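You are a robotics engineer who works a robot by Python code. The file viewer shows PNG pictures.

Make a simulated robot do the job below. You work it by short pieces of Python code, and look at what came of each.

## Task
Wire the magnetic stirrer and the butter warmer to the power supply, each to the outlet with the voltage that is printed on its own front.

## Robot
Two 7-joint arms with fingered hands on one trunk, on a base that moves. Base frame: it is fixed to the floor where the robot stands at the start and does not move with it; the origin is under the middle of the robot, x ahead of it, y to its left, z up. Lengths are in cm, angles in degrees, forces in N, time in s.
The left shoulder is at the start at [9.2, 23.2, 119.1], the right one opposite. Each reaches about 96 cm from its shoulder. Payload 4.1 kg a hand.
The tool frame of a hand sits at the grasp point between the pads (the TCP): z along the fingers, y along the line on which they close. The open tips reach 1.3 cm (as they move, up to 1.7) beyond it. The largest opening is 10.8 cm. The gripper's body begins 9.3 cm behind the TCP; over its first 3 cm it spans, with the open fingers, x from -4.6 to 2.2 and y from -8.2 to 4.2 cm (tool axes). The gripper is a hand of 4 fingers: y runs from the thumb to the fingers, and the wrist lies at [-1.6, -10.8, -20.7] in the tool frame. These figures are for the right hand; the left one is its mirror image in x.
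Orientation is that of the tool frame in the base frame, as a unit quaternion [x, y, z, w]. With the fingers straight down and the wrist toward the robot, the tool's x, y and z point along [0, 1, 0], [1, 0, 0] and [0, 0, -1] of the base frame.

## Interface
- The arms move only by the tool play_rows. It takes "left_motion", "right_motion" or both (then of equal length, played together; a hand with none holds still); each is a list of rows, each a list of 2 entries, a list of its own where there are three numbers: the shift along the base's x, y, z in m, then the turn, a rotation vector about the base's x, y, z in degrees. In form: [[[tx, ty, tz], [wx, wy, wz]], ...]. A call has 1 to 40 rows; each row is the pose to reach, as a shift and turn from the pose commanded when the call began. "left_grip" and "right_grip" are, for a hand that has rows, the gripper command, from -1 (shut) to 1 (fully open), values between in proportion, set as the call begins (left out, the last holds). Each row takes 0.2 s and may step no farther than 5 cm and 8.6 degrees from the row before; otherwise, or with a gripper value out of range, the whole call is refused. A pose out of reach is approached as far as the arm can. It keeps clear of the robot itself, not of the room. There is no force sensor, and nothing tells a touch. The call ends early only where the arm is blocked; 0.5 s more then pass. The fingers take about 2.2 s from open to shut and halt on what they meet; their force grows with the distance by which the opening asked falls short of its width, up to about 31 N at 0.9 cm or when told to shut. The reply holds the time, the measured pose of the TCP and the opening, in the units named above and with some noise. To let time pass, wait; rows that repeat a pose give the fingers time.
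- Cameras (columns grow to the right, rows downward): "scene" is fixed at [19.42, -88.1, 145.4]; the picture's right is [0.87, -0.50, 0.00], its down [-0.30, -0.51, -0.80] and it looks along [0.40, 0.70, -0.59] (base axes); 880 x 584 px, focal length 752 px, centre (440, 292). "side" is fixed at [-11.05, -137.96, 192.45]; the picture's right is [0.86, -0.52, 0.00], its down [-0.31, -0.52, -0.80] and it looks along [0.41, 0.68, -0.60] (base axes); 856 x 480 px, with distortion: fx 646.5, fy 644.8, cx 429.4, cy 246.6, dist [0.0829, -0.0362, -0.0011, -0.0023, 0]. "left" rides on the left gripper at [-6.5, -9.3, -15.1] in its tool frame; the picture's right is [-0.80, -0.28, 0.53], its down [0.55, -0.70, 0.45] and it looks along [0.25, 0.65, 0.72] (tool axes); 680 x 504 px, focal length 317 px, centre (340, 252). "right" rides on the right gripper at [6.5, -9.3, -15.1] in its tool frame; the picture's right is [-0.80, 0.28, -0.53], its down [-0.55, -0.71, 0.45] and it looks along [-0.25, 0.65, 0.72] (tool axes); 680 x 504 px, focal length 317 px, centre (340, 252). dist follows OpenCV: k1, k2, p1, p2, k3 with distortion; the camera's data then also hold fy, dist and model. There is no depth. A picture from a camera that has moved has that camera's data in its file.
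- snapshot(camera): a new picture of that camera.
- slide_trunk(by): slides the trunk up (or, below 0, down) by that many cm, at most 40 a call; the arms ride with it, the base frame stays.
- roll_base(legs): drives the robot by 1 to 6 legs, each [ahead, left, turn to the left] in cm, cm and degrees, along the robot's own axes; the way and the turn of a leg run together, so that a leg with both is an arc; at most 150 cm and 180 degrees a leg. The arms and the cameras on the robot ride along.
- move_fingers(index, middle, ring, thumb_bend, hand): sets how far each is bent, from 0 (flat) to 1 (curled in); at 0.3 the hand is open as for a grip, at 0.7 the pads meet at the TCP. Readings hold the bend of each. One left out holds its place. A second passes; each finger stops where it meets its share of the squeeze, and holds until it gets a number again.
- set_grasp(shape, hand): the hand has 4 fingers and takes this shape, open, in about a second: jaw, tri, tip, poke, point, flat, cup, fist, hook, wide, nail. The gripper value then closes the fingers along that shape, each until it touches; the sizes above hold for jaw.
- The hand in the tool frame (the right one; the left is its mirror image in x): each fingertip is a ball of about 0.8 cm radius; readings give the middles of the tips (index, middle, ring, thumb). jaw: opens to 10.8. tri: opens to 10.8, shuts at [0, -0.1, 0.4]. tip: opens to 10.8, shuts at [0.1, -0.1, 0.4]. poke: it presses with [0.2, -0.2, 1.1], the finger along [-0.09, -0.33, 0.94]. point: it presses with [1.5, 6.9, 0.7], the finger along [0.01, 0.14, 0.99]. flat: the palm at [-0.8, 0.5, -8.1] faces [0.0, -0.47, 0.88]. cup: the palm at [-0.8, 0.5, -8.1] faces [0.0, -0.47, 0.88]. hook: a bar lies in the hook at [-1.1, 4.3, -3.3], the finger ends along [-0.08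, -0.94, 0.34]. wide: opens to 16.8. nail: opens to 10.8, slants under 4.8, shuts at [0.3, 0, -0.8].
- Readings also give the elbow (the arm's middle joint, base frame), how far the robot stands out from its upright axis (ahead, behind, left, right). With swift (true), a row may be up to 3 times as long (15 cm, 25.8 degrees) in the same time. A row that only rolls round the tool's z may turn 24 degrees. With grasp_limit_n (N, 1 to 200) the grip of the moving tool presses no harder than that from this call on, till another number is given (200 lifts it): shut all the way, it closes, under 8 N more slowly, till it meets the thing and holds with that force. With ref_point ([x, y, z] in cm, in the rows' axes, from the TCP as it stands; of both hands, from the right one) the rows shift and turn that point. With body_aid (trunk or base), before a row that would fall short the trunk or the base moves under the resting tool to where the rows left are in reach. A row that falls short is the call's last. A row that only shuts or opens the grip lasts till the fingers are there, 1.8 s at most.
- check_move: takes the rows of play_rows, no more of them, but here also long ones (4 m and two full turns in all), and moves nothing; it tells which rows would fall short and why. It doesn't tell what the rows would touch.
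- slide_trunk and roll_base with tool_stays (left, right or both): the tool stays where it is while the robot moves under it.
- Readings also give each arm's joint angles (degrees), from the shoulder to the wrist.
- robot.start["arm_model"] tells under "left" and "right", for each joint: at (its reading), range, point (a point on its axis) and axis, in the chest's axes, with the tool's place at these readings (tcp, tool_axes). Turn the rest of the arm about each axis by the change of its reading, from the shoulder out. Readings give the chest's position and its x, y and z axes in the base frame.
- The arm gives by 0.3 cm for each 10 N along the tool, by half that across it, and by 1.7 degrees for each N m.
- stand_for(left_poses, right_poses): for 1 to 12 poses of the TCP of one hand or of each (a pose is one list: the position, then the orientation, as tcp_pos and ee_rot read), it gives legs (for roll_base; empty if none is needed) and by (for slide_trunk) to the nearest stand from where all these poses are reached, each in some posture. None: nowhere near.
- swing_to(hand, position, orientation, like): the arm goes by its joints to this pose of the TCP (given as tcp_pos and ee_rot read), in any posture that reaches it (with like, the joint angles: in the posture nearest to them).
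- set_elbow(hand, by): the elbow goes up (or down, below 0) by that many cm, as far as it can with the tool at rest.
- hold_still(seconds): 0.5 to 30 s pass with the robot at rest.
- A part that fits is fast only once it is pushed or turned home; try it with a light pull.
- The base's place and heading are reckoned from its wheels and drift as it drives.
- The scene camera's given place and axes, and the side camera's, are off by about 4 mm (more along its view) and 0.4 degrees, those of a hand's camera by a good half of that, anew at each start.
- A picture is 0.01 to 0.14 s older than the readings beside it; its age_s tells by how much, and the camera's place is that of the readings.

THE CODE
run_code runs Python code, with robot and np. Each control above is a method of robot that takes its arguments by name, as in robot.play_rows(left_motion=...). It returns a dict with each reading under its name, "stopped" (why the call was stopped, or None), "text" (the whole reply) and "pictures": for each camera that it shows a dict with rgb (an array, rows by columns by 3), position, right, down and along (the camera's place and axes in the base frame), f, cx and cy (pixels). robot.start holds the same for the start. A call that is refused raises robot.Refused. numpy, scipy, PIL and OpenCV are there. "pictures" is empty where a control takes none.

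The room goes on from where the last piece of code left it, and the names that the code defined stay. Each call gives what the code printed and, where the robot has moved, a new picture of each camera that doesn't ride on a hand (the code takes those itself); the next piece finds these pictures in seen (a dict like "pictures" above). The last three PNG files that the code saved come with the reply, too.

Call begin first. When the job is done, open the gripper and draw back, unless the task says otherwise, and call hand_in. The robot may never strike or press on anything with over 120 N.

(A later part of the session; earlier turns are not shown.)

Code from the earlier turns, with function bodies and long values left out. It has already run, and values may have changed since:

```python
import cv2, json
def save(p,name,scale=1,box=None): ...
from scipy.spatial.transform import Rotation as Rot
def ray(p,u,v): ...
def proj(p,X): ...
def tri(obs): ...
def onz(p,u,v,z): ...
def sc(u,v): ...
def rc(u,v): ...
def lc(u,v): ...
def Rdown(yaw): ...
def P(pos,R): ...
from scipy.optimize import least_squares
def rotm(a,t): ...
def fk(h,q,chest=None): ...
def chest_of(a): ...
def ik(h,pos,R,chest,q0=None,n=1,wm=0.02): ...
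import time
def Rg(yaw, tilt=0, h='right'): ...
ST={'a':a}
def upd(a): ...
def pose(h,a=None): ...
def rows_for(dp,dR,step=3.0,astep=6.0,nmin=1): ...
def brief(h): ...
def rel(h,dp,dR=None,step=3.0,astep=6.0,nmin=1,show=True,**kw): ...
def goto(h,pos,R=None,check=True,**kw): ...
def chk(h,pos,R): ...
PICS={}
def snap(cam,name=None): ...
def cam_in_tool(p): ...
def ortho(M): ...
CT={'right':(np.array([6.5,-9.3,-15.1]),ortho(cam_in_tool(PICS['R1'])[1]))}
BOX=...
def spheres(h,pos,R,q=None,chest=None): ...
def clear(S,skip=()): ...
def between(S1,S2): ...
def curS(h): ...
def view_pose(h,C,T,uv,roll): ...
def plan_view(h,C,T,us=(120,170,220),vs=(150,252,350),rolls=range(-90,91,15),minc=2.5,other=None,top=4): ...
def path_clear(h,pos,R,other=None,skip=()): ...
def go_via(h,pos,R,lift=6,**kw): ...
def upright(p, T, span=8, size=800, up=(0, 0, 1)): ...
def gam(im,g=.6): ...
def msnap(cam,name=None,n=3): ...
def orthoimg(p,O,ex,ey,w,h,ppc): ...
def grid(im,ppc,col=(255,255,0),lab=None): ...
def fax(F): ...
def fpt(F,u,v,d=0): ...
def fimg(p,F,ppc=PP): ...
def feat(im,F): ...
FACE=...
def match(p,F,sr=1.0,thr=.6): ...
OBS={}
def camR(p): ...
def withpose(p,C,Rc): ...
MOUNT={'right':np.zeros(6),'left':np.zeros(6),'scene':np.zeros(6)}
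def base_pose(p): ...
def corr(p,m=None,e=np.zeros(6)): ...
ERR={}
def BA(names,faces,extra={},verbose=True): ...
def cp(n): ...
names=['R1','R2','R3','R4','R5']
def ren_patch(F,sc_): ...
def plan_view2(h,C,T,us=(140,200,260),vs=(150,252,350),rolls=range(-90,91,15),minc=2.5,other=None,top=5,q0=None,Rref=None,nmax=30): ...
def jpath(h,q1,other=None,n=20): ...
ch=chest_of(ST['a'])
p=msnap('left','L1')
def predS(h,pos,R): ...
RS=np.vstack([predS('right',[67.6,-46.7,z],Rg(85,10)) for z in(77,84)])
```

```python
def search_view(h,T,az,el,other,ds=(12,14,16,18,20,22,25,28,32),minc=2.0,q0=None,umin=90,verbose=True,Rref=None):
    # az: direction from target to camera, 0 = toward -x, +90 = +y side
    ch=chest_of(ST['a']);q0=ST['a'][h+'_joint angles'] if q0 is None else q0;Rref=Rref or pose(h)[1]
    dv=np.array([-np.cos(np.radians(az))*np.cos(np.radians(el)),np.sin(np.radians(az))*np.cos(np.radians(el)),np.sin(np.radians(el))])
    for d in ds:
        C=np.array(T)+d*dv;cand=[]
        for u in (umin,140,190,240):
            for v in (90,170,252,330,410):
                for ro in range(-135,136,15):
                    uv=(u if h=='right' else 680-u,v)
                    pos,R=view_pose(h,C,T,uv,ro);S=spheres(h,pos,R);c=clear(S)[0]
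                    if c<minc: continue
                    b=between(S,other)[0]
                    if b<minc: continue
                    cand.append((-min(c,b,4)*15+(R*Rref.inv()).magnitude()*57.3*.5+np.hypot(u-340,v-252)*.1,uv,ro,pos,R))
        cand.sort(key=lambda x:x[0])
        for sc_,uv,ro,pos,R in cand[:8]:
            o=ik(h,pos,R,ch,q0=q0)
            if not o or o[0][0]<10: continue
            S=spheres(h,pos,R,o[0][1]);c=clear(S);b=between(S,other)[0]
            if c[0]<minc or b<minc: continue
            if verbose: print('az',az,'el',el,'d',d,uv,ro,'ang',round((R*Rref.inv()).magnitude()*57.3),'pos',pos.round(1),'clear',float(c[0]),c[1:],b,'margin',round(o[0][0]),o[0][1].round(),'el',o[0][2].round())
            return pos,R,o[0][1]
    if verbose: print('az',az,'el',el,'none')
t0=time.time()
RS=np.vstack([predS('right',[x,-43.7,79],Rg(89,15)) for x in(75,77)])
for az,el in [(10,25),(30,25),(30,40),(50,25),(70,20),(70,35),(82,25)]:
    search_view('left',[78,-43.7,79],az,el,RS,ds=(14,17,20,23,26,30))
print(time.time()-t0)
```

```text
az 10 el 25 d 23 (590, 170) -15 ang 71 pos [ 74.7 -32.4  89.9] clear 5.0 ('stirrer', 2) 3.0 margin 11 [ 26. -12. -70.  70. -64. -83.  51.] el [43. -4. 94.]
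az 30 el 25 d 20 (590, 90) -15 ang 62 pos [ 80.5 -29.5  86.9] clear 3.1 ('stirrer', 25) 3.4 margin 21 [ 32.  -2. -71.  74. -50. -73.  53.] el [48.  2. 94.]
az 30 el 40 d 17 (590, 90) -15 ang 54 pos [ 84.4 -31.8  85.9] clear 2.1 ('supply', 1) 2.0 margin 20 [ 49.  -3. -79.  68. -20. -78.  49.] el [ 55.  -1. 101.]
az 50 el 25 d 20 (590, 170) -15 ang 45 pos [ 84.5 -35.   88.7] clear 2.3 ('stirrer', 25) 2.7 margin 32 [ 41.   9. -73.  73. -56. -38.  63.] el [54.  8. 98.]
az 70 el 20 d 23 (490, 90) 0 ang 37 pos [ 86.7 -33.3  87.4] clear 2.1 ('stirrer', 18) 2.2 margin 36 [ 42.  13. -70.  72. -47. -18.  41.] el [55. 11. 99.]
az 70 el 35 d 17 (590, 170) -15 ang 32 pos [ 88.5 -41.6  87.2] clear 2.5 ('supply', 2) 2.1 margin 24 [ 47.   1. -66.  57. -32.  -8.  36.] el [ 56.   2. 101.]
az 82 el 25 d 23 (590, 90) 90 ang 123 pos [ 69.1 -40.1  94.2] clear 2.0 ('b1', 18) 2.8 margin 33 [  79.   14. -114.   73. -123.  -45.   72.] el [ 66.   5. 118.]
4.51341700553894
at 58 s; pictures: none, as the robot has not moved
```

```python
goto('right',[68,-50,89],Rg(85,0))
RS=curS('right')
v=search_view('left',[68,-50,90],30,5,RS,minc=2.5)
print(path_clear('left',v[0],v[1],RS));chk('left',v[0],v[1])
```

```text
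right t 59.6 [ 68.14 -50.25  88.93] q [0.046, 0.999, 0.0, -0.001] w 1.41 J [23.6, 74.3, -42.4, 94.4, -67.0, 59.8, 100.9] el [39.07, -74.59, 116.94] stop None
az 30 el 5 d 12 (590, 170) -60 ang 90 pos [ 75.7 -39.5  87.8] clear 3.7 ('supply', 1) 3.7 margin 13 [ 29. -10. -74.  64. -66. -72. 106.] el [45. -3. 94.]
((np.float64(3.7), 'supply', 1, np.float64(1.0)), np.float64(3.7))
every row is in reach
left fingertips at the last pose, as now bent (base frame): [[77.4, -39.6, 88.8], [71.8, -38.0, 90.5], [71.1, -36.1, 90.5], [74.9, -39.6, 86.0]]
at 60 s; pictures: scene, side
```

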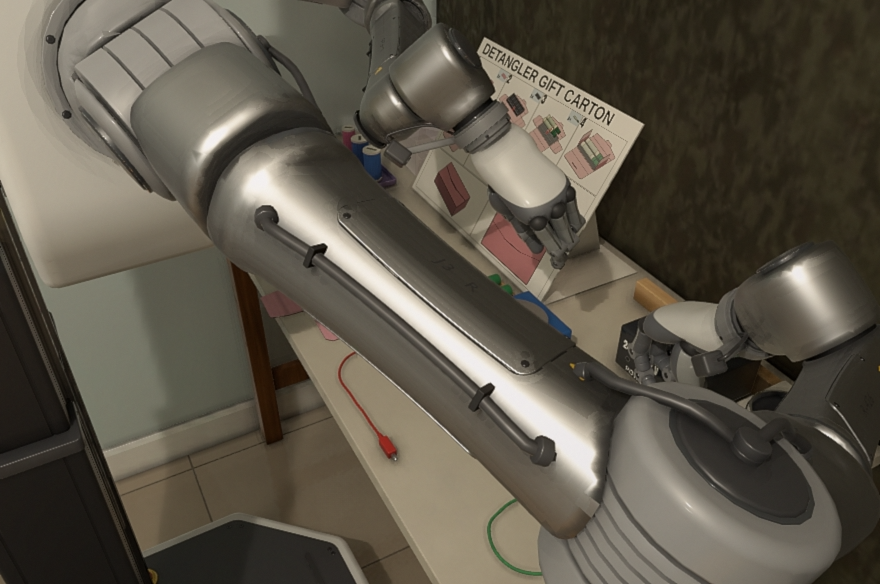

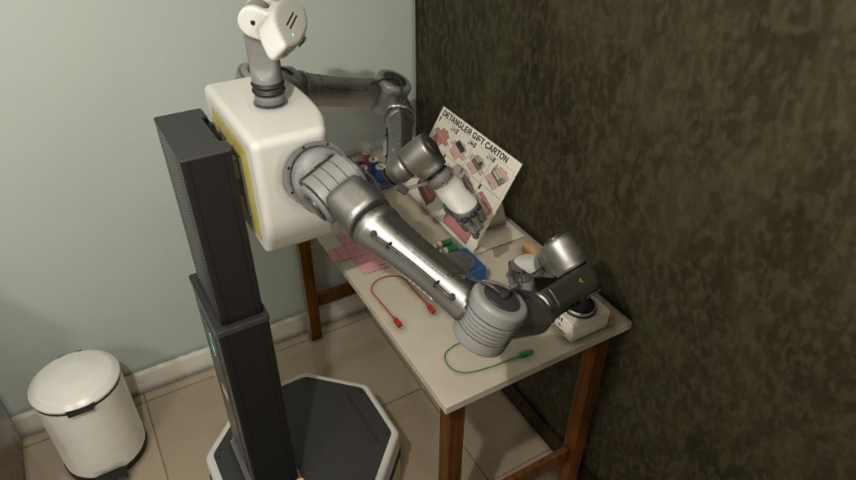

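```python
class Halt(Exception): pass
def oth(h): return 'left' if h=='right' else 'right'
def guarded(h,pos,R,minc=1.5,seg=6,aseg=15,skip=(),quiet=False):
    pos=np.array(pos,float);p0,R0_=pose(h);rv=(R*R0_.inv()).as_rotvec()
    n=max(1,int(np.ceil(np.linalg.norm(pos-p0)/seg)),int(np.ceil(np.degrees(np.linalg.norm(rv))/aseg)))
    w=99
    for i in range(1,n+1):
        pi=p0+(pos-p0)*i/n;Ri=Rot.from_rotvec(rv*i/n)*R0_
        S=predS(h,pi,Ri);c=clear(S,skip);b=between(S,curS(oth(h)))
        if c[0]<minc-1 or b[0]<minc-1: raise Halt(f'predicted {i}/{n} {c} {b}')
        a=rel(h,(pos-p0)/n,Rot.from_rotvec(rv/n),show=False)
        S=curS(h);c=clear(S,skip);b=between(S,curS(oth(h)));w=min(w,c[0],b[0])
        if a['stopped'] or np.linalg.norm(pose(h)[0]-pi)>1.0: brief(h);raise Halt('short '+a['text'][:200])
        if (c[0]<minc or b[0]<minc) and i<n: brief(h);raise Halt(f'near {i}/{n} {c} {b}')
    if not quiet: brief(h);print('  min clearance',w,'now',c,b[0])
guarded('left',v[0]+[0,0,1],v[1])
p=msnap('left','L2');A=gam(upright(p,[68,-50,90.5],10,700)['rgb'],.7)
upd(robot.set_grasp(shape='tip',hand='right'));rel('right',[0,0,0],nmin=3,grip=-0.7,show=False);upd(robot.hold_still(seconds=2));print(ST['a']['right_fingertips'])
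p=msnap('left','L3');B=gam(upright(p,[68,-50,90.5],10,700)['rgb'],.7)
save(p,'a.png',1.5);save(np.hstack([A,B]),'b.png')
```

```text
left t 66.0 [ 75.93 -39.64  88.67] q [0.65, 0.626, 0.247, 0.354] w 2.16 J [42.7, -6.6, -89.6, 68.6, -46.9, -85.2, 112.3] el [51.92, -1.94, 98.09] stop None
  min clearance 3.5 now (np.float64(4.2), 'supply', 1) 3.5
[[0.02, 1.49, 0.4], [-1.0, -0.37, -5.06], [-2.66, -0.72, -6.03], [-0.02, -1.61, 0.27]]
at 72 s; pictures: scene, side, a.png, b.png
```

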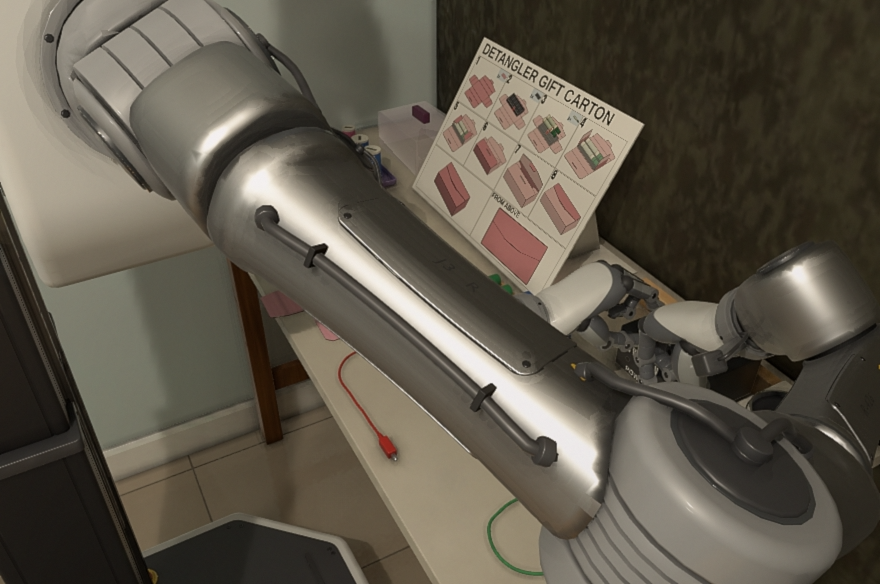

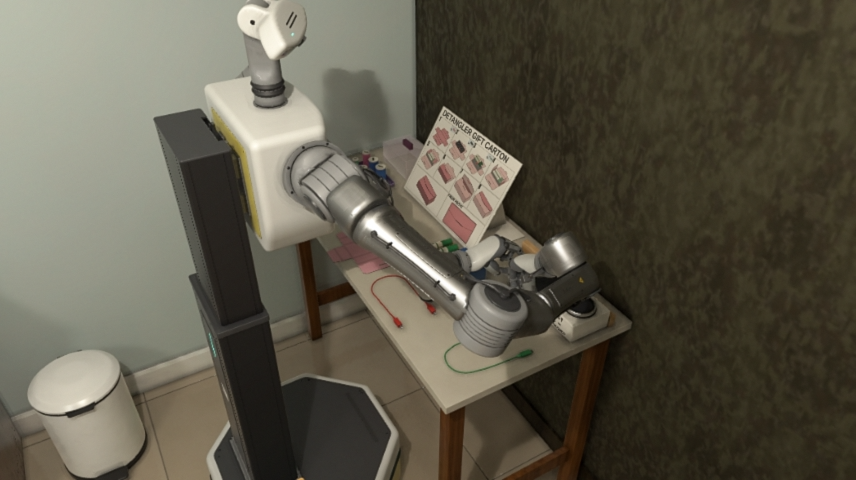

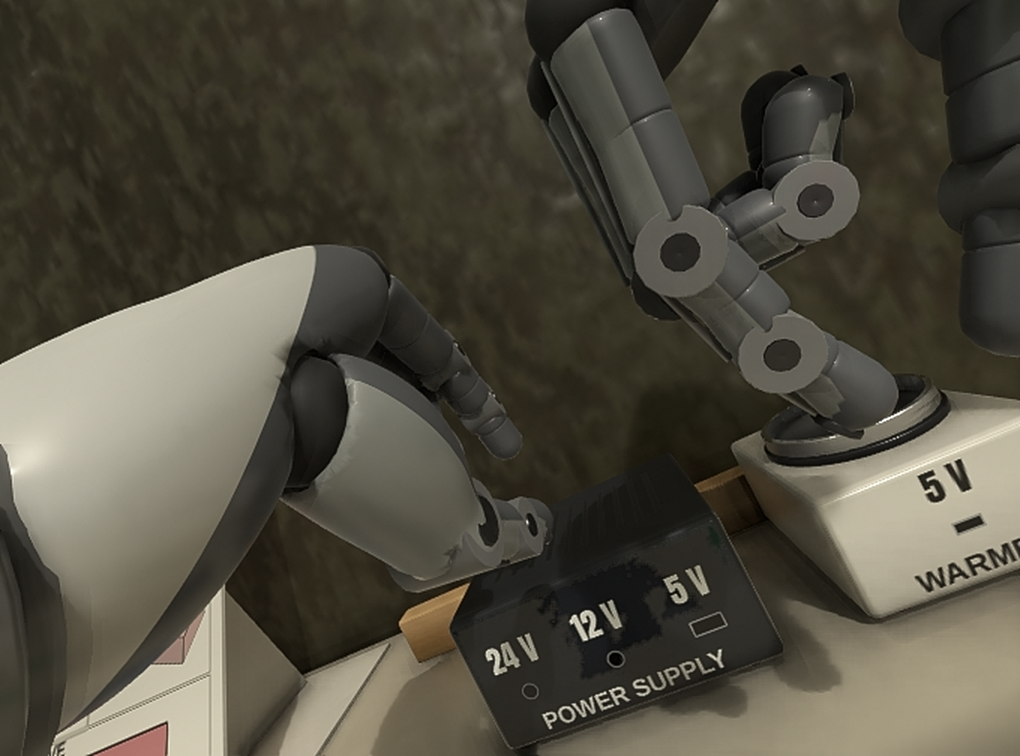

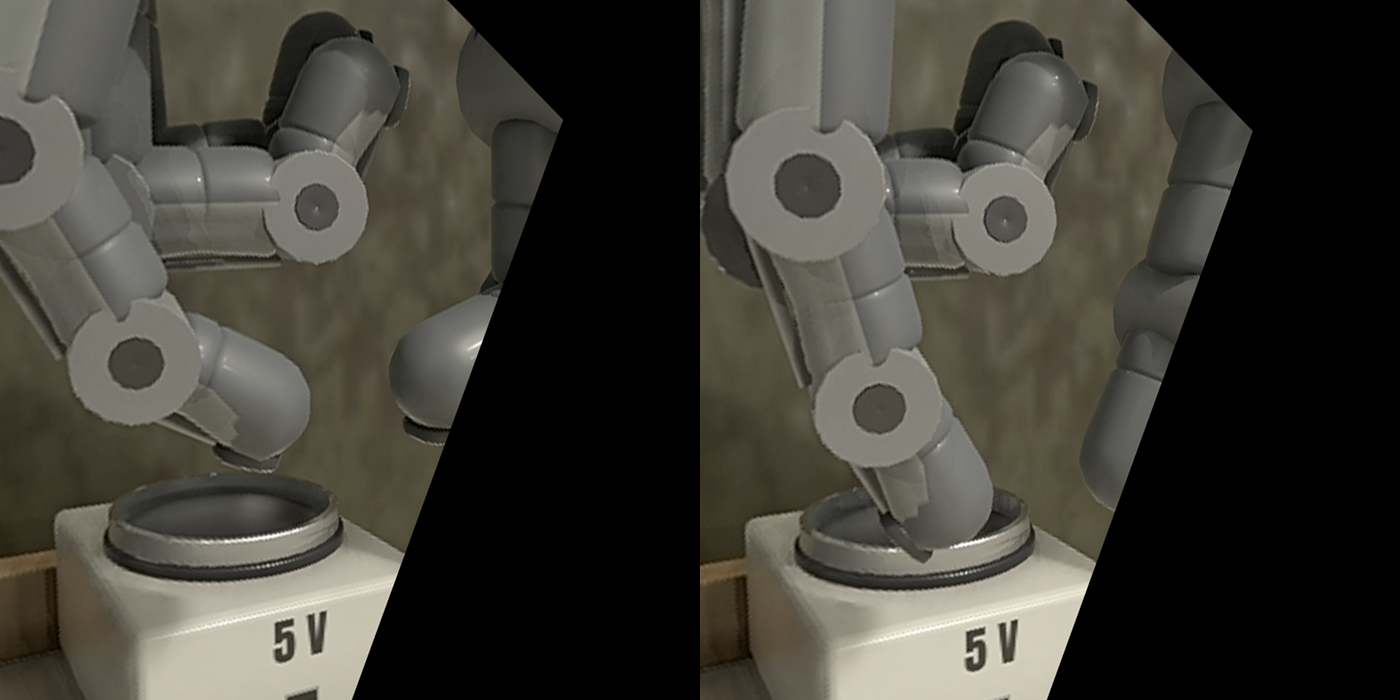

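```python
import inspect
PRI=np.array([.15,.15,.3])
def BA(names,faces,extra={},verbose=True):
    cams=sorted({PICS[n]['cam'] for n in names});idx={};x0=[]
    def add(k,v): idx[k]=slice(len(x0),len(x0)+len(v));x0.extend(v)
    for c in cams: add(('m',c),MOUNT[c])
    for n in names: add(('e',n),ERR.get(n,np.zeros(6)))
    for f in faces:
        add(('O',f),FACE[f]['O']);add(('yaw',f),[FACE[f]['yaw']]);add(('uv',f),np.array(FACE[f]['patch'])[:,:2].ravel())
    for k,ob in extra.items(): add(('X',k),tri([(PICS[n],u,v) for n,u,v in ob])[0])
    def res(x,detail=False):
        r=[];info=[]
        for c in cams:
            m=x[idx['m',c]];s_=(PRI,.15) if c!='scene' else (.6,.3)
            r+=list(m[:3]/s_[0])+list(m[3:]/s_[1])
        Q={}
        for n in names:
            e=x[idx['e',n]];sc_=1 if PICS[n]['cam']!='scene' else .01
            r+=list(e[:3]/(.09*sc_))+list(e[3:]/(.07*sc_));Q[n]=corr(PICS[n],x[idx['m',PICS[n]['cam']]],e)
        for f in faces:
            F=dict(O=x[idx['O',f]],yaw=x[idx['yaw',f]][0]);uv=x[idx['uv',f]].reshape(-1,2);uv0=np.array(FACE[f]['patch'])[:,:2]
            for k in range(len(uv)):
                r+=list((uv[k]-uv0[k])/(.001 if not uv0[k].any() else 1.))
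            n_,ex,ey=fax(F);X=F['O']+uv[:,:1]*ex+uv[:,1:]*ey
            for n in names:
                for o in OBS.get((n,f),[]):
                    d=proj(Q[n],X[o[0]])-o[1];r+=list(d/(.15 if o[2]>.85 else .35));info.append((n,f,np.abs(d).max()))
        for k,ob in extra.items():
            for n,u,v in ob:
                d=proj(Q[n],x[idx['X',k]])-[u,v];r+=list(d/.6);info.append((n,k,np.abs(d).max()))
        return info if detail else np.array(r)
    s_=least_squares(res,np.array(x0,float),loss='soft_l1',f_scale=2);x=s_.x
    sd=np.sqrt(np.diag(np.linalg.pinv(s_.jac.T@s_.jac)));inf=res(x,True)
    for c in cams: MOUNT[c]=x[idx['m',c]];print('mount',c,MOUNT[c],'+-',sd[idx['m',c]])
    for n in names:
        ERR[n]=x[idx['e',n]]
        if verbose: print(n,ERR[n],'maxres',round(max([i[2] for i in inf if i[0]==n]+[0]),2))
    for f in faces:
        FACE[f]['O']=x[idx['O',f]];FACE[f]['yaw']=x[idx['yaw',f]][0];FACE[f]['uv']=x[idx['uv',f]].reshape(-1,2)
        print(f,FACE[f]['O'],'+-',sd[idx['O',f]],'yaw',round(FACE[f]['yaw'],2),'+-',sd[idx['yaw',f]],FACE[f]['uv'].round(2).tolist())
    return {k:x[idx['X',k]] for k in extra}
for n in ['L1','L2']:
    for f in FACE: OBS[n,f]=match(cp(n),FACE[f],1.0,.7);print(n,f,[(o[0],)+tuple(map(float,o[2:])) for o in OBS[n,f]])
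names+=['L1','L2']
BA(names,['sup','war'])
```

```text
L1 sup [(0, 0.96, 0.06, -0.07), (1, 0.95, 0.12, -0.07), (2, 0.94, 0.22, -0.09), (3, 0.8, 0.1, -0.02), (4, 0.76, 0.18, -0.04), (6, 0.85, 0.18, -0.02)]
L1 war [(0, 0.88, 0.43, -0.09), (1, 0.96, 0.49, -0.03)]
L2 sup [(0, 0.96, -0.34, 0.14), (1, 0.97, -0.24, 0.14), (2, 0.97, -0.14, 0.15), (3, 0.91, -0.3, 0.22), (4, 0.91, -0.19, 0.23), (5, 0.85, -0.13, 0.2), (6, 0.89, -0.22, 0.2)]
L2 war [(0, 0.99, 0.09, 0.16), (1, 0.99, 0.12, 0.21), (2, 0.97, 0.05, 0.24)]
mount left [ 0.159  0.025  0.205 -0.128  0.043 -0.061] +- [0.094 0.102 0.148 0.115 0.108 0.108]
mount right [-0.043 -0.008 -0.717  0.027 -0.047  0.093] +- [0.101 0.083 0.136 0.09  0.098 0.091]
R1 [-0.051  0.021 -0.014  0.025  0.017 -0.019] maxres 0.19
R2 [-0.022  0.08  -0.053 -0.018  0.005  0.009] maxres 0.07
R3 [-0.021 -0.043  0.047  0.036  0.006 -0.046] maxres 0.1
R4 [ 0.068 -0.017  0.043 -0.087 -0.02   0.029] maxres 0.15
R5 [ 0.008 -0.025  0.005  0.045  0.003  0.005] maxres 0.15
L1 [ 0.042  0.027 -0.069  0.055  0.002  0.015] maxres 0.2
L2 [-0.021 -0.037  0.038 -0.031 -0.027  0.013] maxres 0.25
sup [ 78.703 -39.34   78.846] +- [0.084 0.08  0.117] yaw -1.24 +- [0.13] [[-4.26, -1.85], [-0.01, -1.85], [4.3, -1.85], [-2.35, 1.59], [2.24, 1.59], [4.31, -0.01], [-0.0, 0.0]]
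war [ 78.49  -54.396  78.9  ] +- [0.085 0.098 0.118] yaw -1.26 +- [0.343] [[-0.01, -1.86], [0.0, -0.0], [-1.54, 1.59], [1.42, 1.58]]
at 72 s; pictures: none, as the robot has not moved
```

```python
def toolcam(h,rgb):
    C,Rc=CT[h];m=MOUNT[h]
    return withpose(dict(rgb=rgb,f=317.1 if h=='right' else PICS['L1']['f'],cx=340.,cy=252.),C+Rc@m[:3],Rc@Rot.from_rotvec(m[3:],degrees=True).as_matrix())
def ballov(h,p,tips,which=(0,3),S=300,span=4):
    q=toolcam(h,p['rgb']);out=[]
    for i in which:
        u=upright(q,tips[i],span,S,up=(0,0,-1));im=gam(u['rgb'],.7)
        cv2.circle(im,(S//2,S//2),int(.8*S/span),(255,255,0),1);out.append(im)
    return np.hstack(out)
print(PICS['L1']['f'])
rows=[]
for g in (-0.7,0.0,1.0):
    rel('right',[0,0,0],nmin=3,grip=g,show=False) if g<0.5 else None
    if g>0.5: break
    a=upd(robot.hold_still(seconds=1.5));print(a['right_fingertips'])
    p=msnap('right');rows.append(ballov('right',p,a['right_fingertips']))
rel('right',[0,0,0],nmin=3,grip=-0.4,show=False);a=upd(robot.hold_still(seconds=1.5));print(a['right_fingertips'],a['right_width'])
p=msnap('right');rows.append(ballov('right',p,a['right_fingertips']))
p=msnap('left');rows.append(ballov('left',p,a['left_fingertips']))
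save(np.vstack([np.hstack(rows[:2]),np.hstack(rows[2:])]),'a.png')
```

```text
317.1
[[0.02, 1.49, 0.4], [-1.0, -0.37, -5.06], [-2.66, -0.72, -6.03], [-0.02, -1.61, 0.27]]
[[0.02, 3.5, 0.43], [-1.0, -0.37, -5.06], [-2.66, -0.72, -6.03], [-0.27, -3.57, 0.33]]
[[-0.04, 2.35, 0.51], [-1.0, -0.37, -5.06], [-2.7, -0.68, -5.95], [-0.26, -2.54, 0.38]] 2.94
at 80 s; pictures: scene, side, a.png
```

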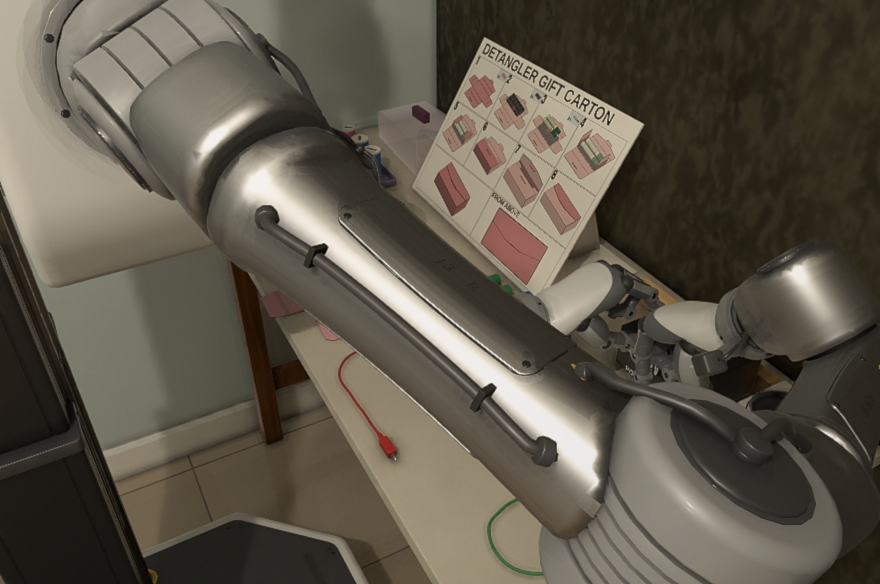

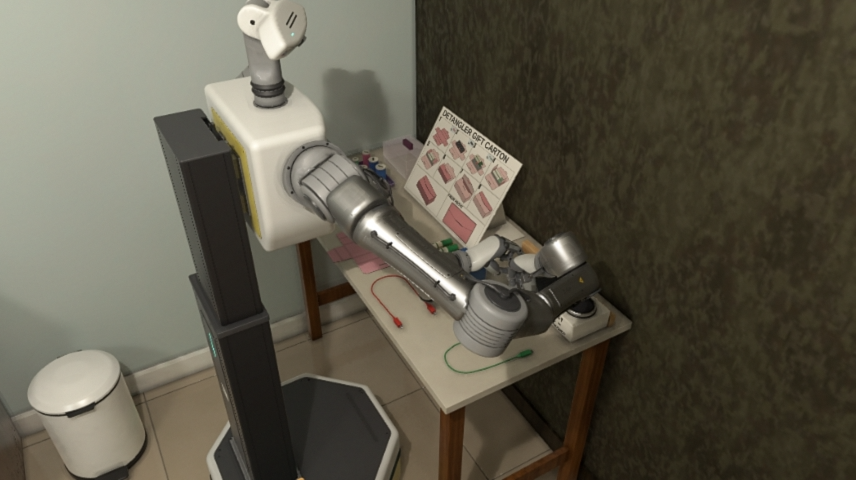

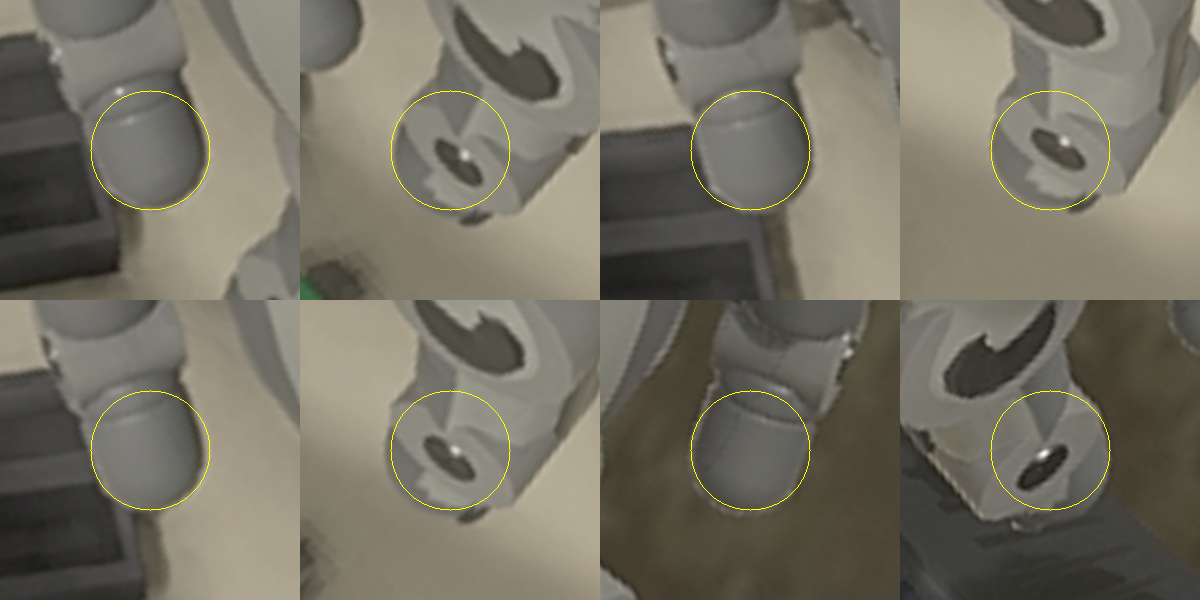

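```python
from scipy.ndimage import map_coordinates
from scipy.spatial import ConvexHull
def colmap(rgb,col):
    x=rgb.astype(np.float32)
    return (x[...,1]-(x[...,0]+x[...,2]*0)) if col=='g' else (x[...,0]-x[...,1])
SG=np.array([[i,j,k] for i in(-1,1) for j in(-1,1) for k in(-1,1)],float)
def pR(x): return Rot.from_euler('ZYX',x[3:6],degrees=True).as_matrix()   # yaw, pitch(+ = nose down), roll
RR_=0.10
def support(p,x,dim,nrm):
    # support value (px) and support point of the rounded box along image normals
    V=x[:3]+(SG*(np.array(dim)/2-RR_))@pR(x).T
    U=proj(p,V);z=(V-p['position'])@p['along']
    xy=(U-[p['cx'],p['cy']])/p['f']
    return (U@nrm.T+RR_*p['f']/z[:,None]*np.sqrt(1+(xy@nrm.T)**2)).max(0)
def edges(p,x,dim,col,sr=3.0,occ=None):
    V=x[:3]+(SG*(np.array(dim)/2-RR_))@pR(x).T;U=proj(p,V);hv=ConvexHull(U).vertices;out=[]
    rgb=p['rgb'].astype(np.float32);M=colmap(p['rgb'],col)
    for a_,b_ in zip(hv,np.roll(hv,-1)):
        e=U[b_]-U[a_];L=np.linalg.norm(e)
        if L<3: continue
        n=np.array([e[1],-e[0]])/L;off=support(p,x,dim,n[None])[0]-U[a_]@n
        for t in np.arange(.5,L,1.0):
            c=U[a_]+e*t/L+n*off
            if not(6<c[0]<rgb.shape[1]-6 and 6<c[1]<rgb.shape[0]-6): continue
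            s_=np.arange(-sr-2.5,sr+2.51,.1);P_=c+s_[:,None]*n
            m=map_coordinates(M,[P_[:,1],P_[:,0]],order=3,prefilter=False)
            gr=-np.gradient(m,.1);gr[:25]=0;gr[-25:]=0;i=gr.argmax()
            i0=max(i-20,0);i1=min(i+20,len(m)-1);hi,lo=m[i0],m[i1]
            if hi-lo<14 or i<=25 or i>=len(m)-26 or (col=='g' and lo>6) or (col=='r' and lo>30): continue
            w=np.clip(-np.gradient(m,.1)[i0:i1+1],0,None)**2;s0=(w*s_[i0:i1+1]).sum()/w.sum();pt=c+s0*n
            if occ is not None and occ(pt+n*1.0): continue
            out.append(np.r_[pt,n])
    return np.array(out).reshape(-1,4)
def fitplug(ps,x,dim,col,freedim=False,prior=None,srs=(4,2,1.2,1.2),occs=None,verbose=True):
    x=np.array(x,float);dim=np.array(dim,float)
    for sr in srs:
        E=[edges(p,x,dim,col,sr,occs[i] if occs else None) for i,p in enumerate(ps)]
        def res(v):
            d=v[6:9] if freedim else dim;r=[]
            for p,e in zip(ps,E):
                if len(e): r.append((support(p,v[:6],d,e[:,2:])-(e[:,:2]*e[:,2:]).sum(1))/.35)
            if prior is not None: r.append((v[:6]-prior[0])/prior[1])
            return np.concatenate(r)
        s_=least_squares(res,np.r_[x,dim] if freedim else x,loss='cauchy',f_scale=1.5,x_scale=np.r_[.1,.1,.1,3,3,3,.1,.1,.1][:9 if freedim else 6])
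        x=s_.x[:6]
        if freedim: dim=s_.x[6:9]
    sd=np.sqrt(np.diag(np.linalg.pinv(s_.jac.T@s_.jac)))*2
    if verbose: print('x',x,'dim',dim,'n',[len(e) for e in E],'rms',round(float(np.median(np.abs(s_.fun))*.35),2),'sd',sd.round(2))
    return x,dim,E
EDG=[(i,j) for i in range(8) for j in range(i) if np.abs(SG[i]-SG[j]).sum()==2]
def drawbox(u,im,c,R,dim,col):
    U=proj(u,c+(SG*np.array(dim)/2)@R.T)
    for i,j in EDG: cv2.line(im,tuple((U[i]*16).astype(int)),tuple((U[j]*16).astype(int)),col,1,cv2.LINE_AA,4)
def plugov(p,x,dim,tip=None,E=None,span=6,S=450,T=None,g=.7,draw=True):
    u=upright(p,x[:3] if T is None else T,span,S);im=gam(u['rgb'],g).copy();R=pR(x)
    if draw:
        drawbox(u,im,x[:3],R,dim,(255,255,0))
        if tip is not None: drawbox(u,im,x[:3]+R[:,0]*(dim[0]+tip[0])/2,R,tip,(0,255,255))
    if E is not None:
        for e in E:
            o,d=ray(p,e[0],e[1]);q=proj(u,o+d*10);cv2.circle(im,(int(q[0]),int(q[1])),1,(255,0,255),-1)
    return im
psA=[cp(n) for n in['R1','R4','R5','L1']]
xA,dA,E=fitplug(psA,[67.7,-46.6,76.8,-4,0,0],[2.7,1.6,.9],'g',True,prior=(np.array([67.7,-46.6,76.8,-4,0,0]),np.array([1,1,1,10,.3,.3])),srs=(6,4,2,1.2,1.2))
r1=np.hstack([plugov(p,xA,dA,[.9,1.2,.45],e,S=350) for p,e in zip(psA,E)])
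psC=[cp(n) for n in['R1','R5','L1']]
xC,dC,E=fitplug(psC,[66.6,-56.3,76.7,-5,0,0],[2.7,1.2,.75],'g',True,prior=(np.array([66.6,-56.3,76.7,-5,0,0]),np.array([1,1,1,10,.3,.3])),srs=(6,4,2,1.2,1.2))
r2=np.hstack([plugov(p,xC,dC,[.7,.83,.25],e,S=350) for p,e in zip(psC,E)]+[np.zeros((350,350,3),np.uint8)])
save(np.vstack([r1,r2]),'a.png')
```

```text
x [ 67.651 -46.493  76.588  -6.562   0.299  -0.019] dim [2.715 1.544 0.901] n [71, 124, 84, 44] rms 0.11 sd [0.01 0.01 0.01 0.6  0.62 0.6  0.01 0.03 0.04]
x [ 66.592 -56.46   76.617   3.916  -0.061   0.009] dim [2.775 1.007 0.787] n [40, 64, 36] rms 0.35 sd [0.01 0.02 0.02 0.82 0.56 0.6  0.02 0.04 0.04]
at 80 s; pictures: a.png
```

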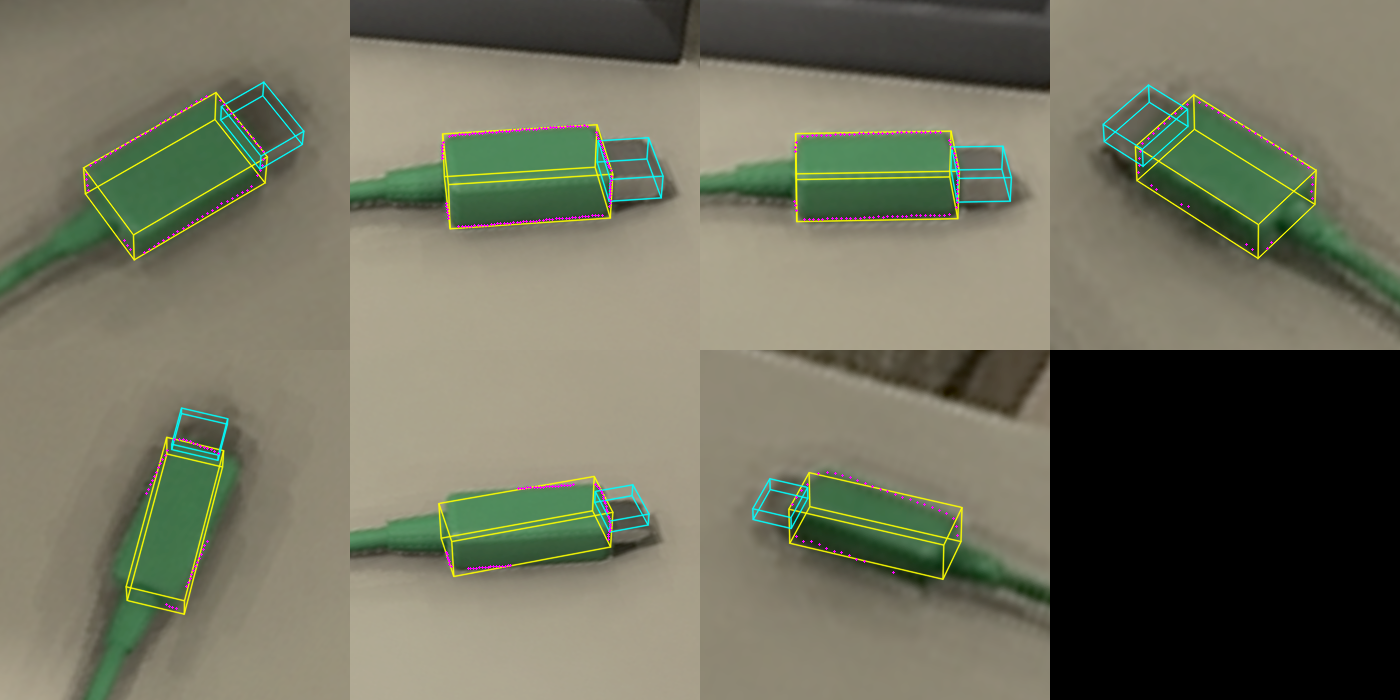

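```python
x0=np.array([66.6,-56.45,76.55,-6,0,0])
xC,dC,E=fitplug(psC,x0,[2.7,1.25,.8],'g',True,prior=(x0,np.array([1,1,1,10,.3,.3])),srs=(2.5,2,1.2,1.2))
r2=np.hstack([plugov(p,xC,dC,[.7,.83,.25],e,S=450,span=5) for p,e in zip(psC,E)])
save(r2,'a.png')
```

```text
x [ 66.624 -56.433  76.572  -6.691  -0.27   -0.073] dim [2.73  1.209 0.787] n [81, 134, 46] rms 0.16 sd [0.01 0.03 0.02 1.32 0.8  0.61 0.02 0.02 0.04]
at 80 s; pictures: a.png
```

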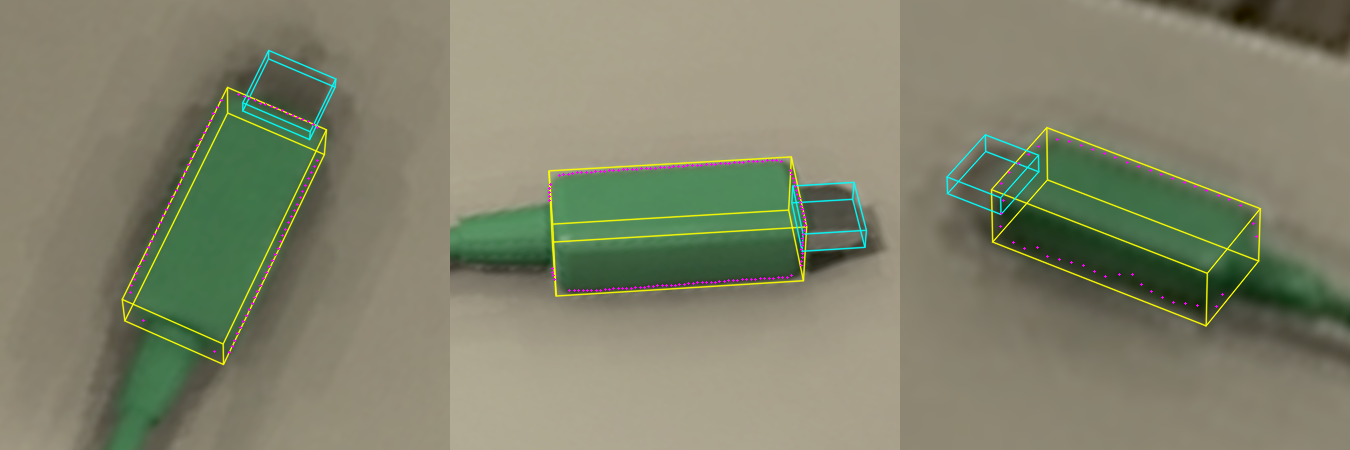

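```python
BOX['table']=([41,-63,70],[95,65,76.2]);BOX['supply']=([78.5,-46.2,76],[91,-32.6,82.9]);BOX['warmer']=([78.3,-60.5,76],[91,-49.5,82.8])
PIN=np.array([0.0,-0.05,0.4])
def grasp_pose(x,back=0.2,zc=77.1,tilt=20):
    R=Rg(90+x[3],tilt);c=x[:3]-back*pR(x)[:,0];c[2]=zc
    return c-R.apply(PIN),R
gp,gR=grasp_pose(xC);print(gp)
RS=np.vstack([predS('right',gp+[0,0,z],gR) for z in(0,4,10)])
VV={}
for az,el in [(20,25),(40,20),(40,30),(60,20),(75,25)]:
    VV[az,el]=search_view('left',xC[:3],az,el,RS,ds=(17,20,23,26,30),umin=110)
```

```text
[ 66.295 -56.344  77.476]
az 20 el 25 none
az 40 el 20 d 23 (570, 90) -15 ang 47 pos [ 68.9 -40.9  84.5] clear 3.3 ('tray', 2) 3.0 margin 11 [ 25. -12. -81.  67. -61. -70.  58.] el [42. -4. 93.]
az 40 el 30 d 23 (570, 90) -30 ang 44 pos [ 69.1 -40.1  82.6] clear 2.1 ('tray', 1) 4.1 margin 11 [ 30. -12. -81.  72. -39. -78.  58.] el [45. -4. 94.]
az 60 el 20 d 23 (570, 90) -15 ang 55 pos [ 74.1 -42.6  84.5] clear 2.1 ('stirrer', 25) 3.2 margin 21 [ 36.  -2. -82.  70. -55. -49.  62.] el [49.  2. 95.]
az 75 el 25 d 20 (570, 90) 105 ang 167 pos [ 55.6 -56.4  88.2] clear 2.8 ('stirrer', 15) 2.3 margin 14 [  65.   -9. -107.   60. -117.  -27.   43.] el [ 59.  -7. 108.]
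at 80 s; pictures: none, as the robot has not moved
```

```python
rel('right',[0,0,0],nmin=3,grip=-0.5,show=False)
guarded('right',gp+[0,0,5],gR)
v=VV[40,20]
guarded('left',v[0]+[0,0,.7],v[1])
pl=msnap('left','L4');pr=msnap('right','R7')
print(ST['a']['right_fingertips'],ST['a']['right_width'])
save(np.hstack([pl['rgb'],pr['rgb']]),'a.png')
```

```text
right t 82.7 [ 66.03 -56.08  82.33] q [0.055, 0.984, -0.008, 0.172] w 2.87 J [0.5, 74.9, -31.9, 96.1, -64.5, 38.9, 74.5] el [30.19, -75.94, 114.89] stop None
  min clearance 4.8 now (np.float64(4.8), 'table', 1) 5.6
left t 86.3 [ 68.8  -40.95  85.21] q [0.791, 0.41, 0.44, 0.111] w 2.16 J [48.1, -9.3, -103.3, 73.1, -33.7, -89.5, 72.6] el [53.0, -4.32, 100.07] stop None
  min clearance 2.9 now (np.float64(4.1), 'tray', 2) 2.9
[[0.04, 2.0, 0.33], [-0.88, -0.37, -5.06], [-2.75, -0.68, -6.02], [-0.15, -2.08, 0.33]] 2.87
at 86 s; pictures: scene, side, a.png
```

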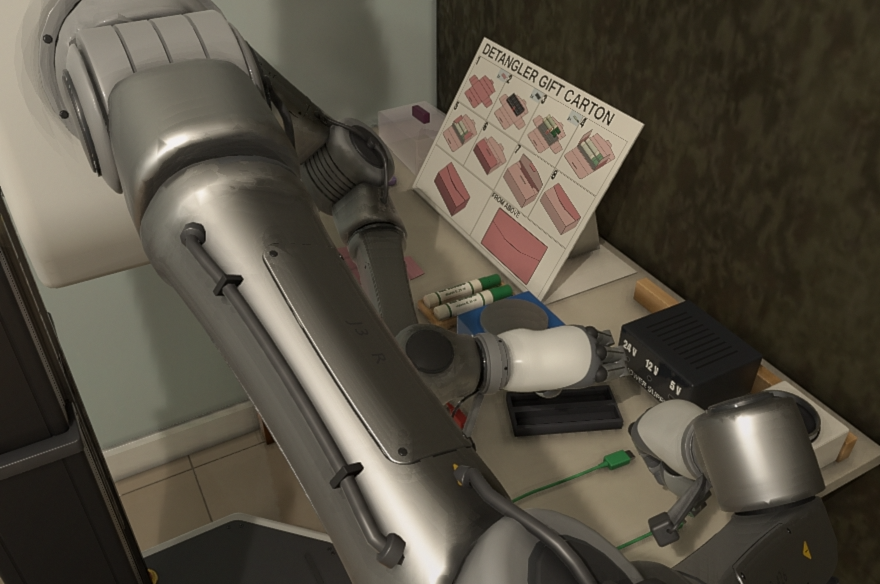

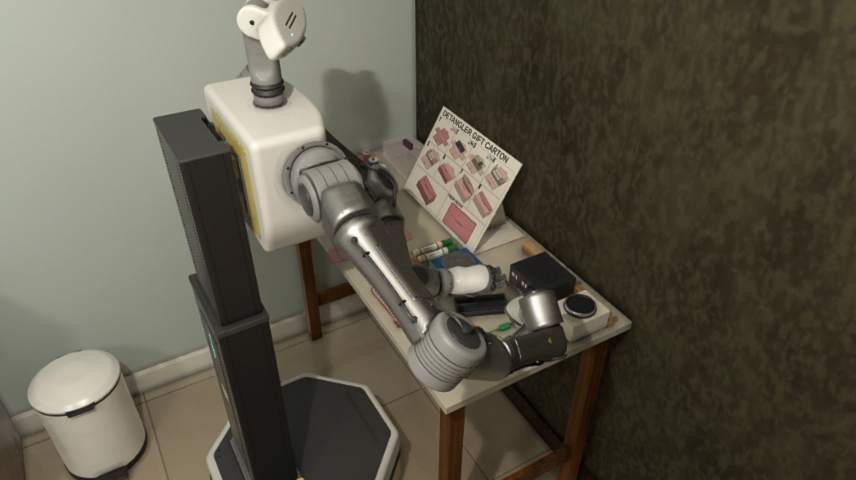

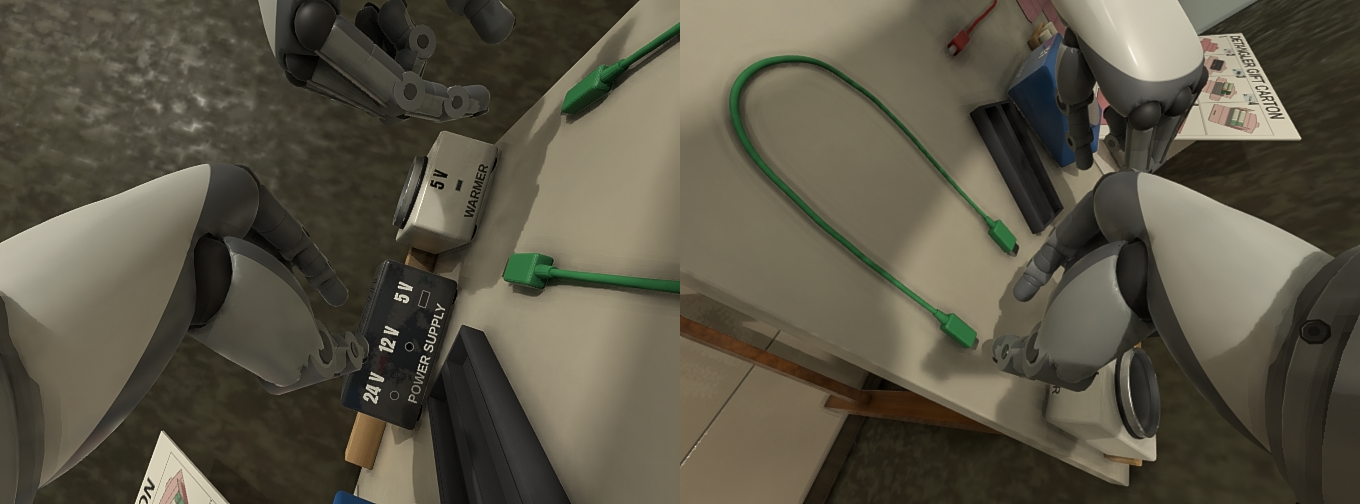

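```python
def retemplate(f,n):
    F=FACE[f];F['T']=fimg(cp(n),F);F['patch']=[(uv[0],uv[1],p[2],p[3]) for uv,p in zip(F['uv'],F['patch'])]
retemplate('sup','R2');retemplate('war','R3')
def localize(p,faces=('sup','war'),plugs=(),thr=.75,verbose=True,st=.1,use=None):
    e=np.zeros(6)
    for sr,psr in((.7,4),(.25,1.5),(.2,1.2)):
        q=corr(p,e=e);ob=[]
        for f in faces:
            F=FACE[f]
            if (q['position']-F['O'])@fax(F)[0]>-1: continue
            ob+=[(fpt(F,*F['patch'][o[0]][:2]),o[1],o[2],f,o[0]) for o in match(q,F,sr,thr) if use is None or (f,o[0]) in use]
        E=[edges(q,x,d,c,psr) for x,d,c in plugs]
        def res(e):
            q=corr(p,e=e);r=[e[:3]/st,e[3:]/.07]
            for X,px,c,_,_ in ob: r.append((proj(q,X)-px)/(.15 if c>.87 else .35))
            for (x,d,c),ee in zip(plugs,E):
                if len(ee): r.append((support(q,x,d,ee[:,2:])-(ee[:,:2]*ee[:,2:]).sum(1))/1.0)
            return np.concatenate(r)
        s_=least_squares(res,e,loss='soft_l1',f_scale=2);e=s_.x
    q=corr(p,e=e)
    if verbose: print(p['cam'],'e',e,[(f,k,c,round(float(np.abs(proj(q,X)-px).max()),1)) for X,px,c,f,k in ob],[len(x) for x in E])
    q['e']=e;return q
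def tool_from_cam(q):
    h=q['cam'];t=toolcam(h,None);Rt=camR(q)@camR(t).T
    return q['position']-Rt@t['position'],Rot.from_matrix(Rt)
def tips_world(h,t,R): return t+R.apply(np.array(ST['a'][h+'_fingertips']))
def tipov(q,T,tips,plug=None,span=7,S=600,g=.7):
    u=upright(q,T,span,S);im=gam(u['rgb'],g).copy()
    for t in tips:
        c=proj(u,t);cv2.circle(im,tuple((c*16).astype(int)),int(16*.8*u['f']/((t-u['position'])@u['along'])),(255,0,255),1,cv2.LINE_AA,4)
    if plug is not None: drawbox(u,im,plug[0][:3],pR(plug[0]),plug[1],(255,255,0))
    return im
ql=localize(pl);qr=localize(pr,faces=(),plugs=[(xC,dC,'g'),(xA,dA,'g')])
t,R=tool_from_cam(qr);print('tcp by camera',t,'read',pose('right')[0],'want',gp+[0,0,5],(gR*R.inv()).as_rotvec(degrees=True))
rel('right',gp+[0,0,1.5]-t,gR*R.inv(),step=1.5)
pl=msnap('left');pr=msnap('right')
ql=localize(pl);qr=localize(pr,faces=(),plugs=[(xC,dC,'g'),(xA,dA,'g')])
t,R=tool_from_cam(qr);print('tcp by camera',t,'read',pose('right')[0],'want',gp+[0,0,1.5],(gR*R.inv()).as_rotvec(degrees=True))
tw=tips_world('right',t,R)[[0,3]];print(tw)
save(np.hstack([tipov(q,xC[:3]+[0,0,1],tw,(xC,dC)) for q in(ql,qr)]),'a.png')
```

```text
left e [-0.009  0.039 -0.007 -0.206  0.002  0.045] [('sup', 0, 0.97, 0.0), ('sup', 1, 0.99, 0.1), ('sup', 2, 0.98, 0.1), ('sup', 3, 0.8, 0.0), ('sup', 4, 0.96, 0.0), ('sup', 5, 0.86, 0.1), ('sup', 6, 0.95, 0.3), ('war', 0, 0.95, 0.0), ('war', 1, 0.99, 0.2), ('war', 2, 0.97, 0.1), ('war', 3, 0.88, 0.1)] []
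right e [-0.031  0.04  -0.004 -0.016  0.006 -0.002] [] [88, 78]
tcp by camera [ 66.167 -56.118  82.433] read [ 66.19 -56.19  82.37] want [ 66.295 -56.344  82.476] [-0.137 -0.096 -0.437]
right t 87.2 [ 66.33 -56.36  78.96] q [0.06, 0.983, -0.01, 0.175] w 2.87 J [0.7, 71.1, -33.3, 92.0, -65.2, 38.2, 71.2] el [30.3, -75.15, 112.83] stop None
left e [ 0.004  0.035 -0.017 -0.213  0.003  0.045] [('sup', 0, 0.97, 0.0), ('sup', 1, 0.99, 0.1), ('sup', 2, 0.98, 0.1), ('sup', 3, 0.8, 0.0), ('sup', 4, 0.96, 0.1), ('sup', 5, 0.86, 0.2), ('sup', 6, 0.94, 0.2), ('war', 0, 0.98, 0.1), ('war', 1, 0.92, 0.3), ('war', 2, 0.94, 0.1), ('war', 3, 0.88, 0.1)] []
right e [ 0.077 -0.019 -0.023 -0.056 -0.012 -0.014] [] [86, 82]
tcp by camera [ 66.377 -56.357  79.007] read [ 66.33 -56.36  78.96] want [ 66.295 -56.344  78.976] [-0.139  0.295 -0.01 ]
[[ 66.686 -54.379  78.69 ]
 [ 66.389 -58.452  78.743]]
at 87 s; pictures: scene, side, a.png
```

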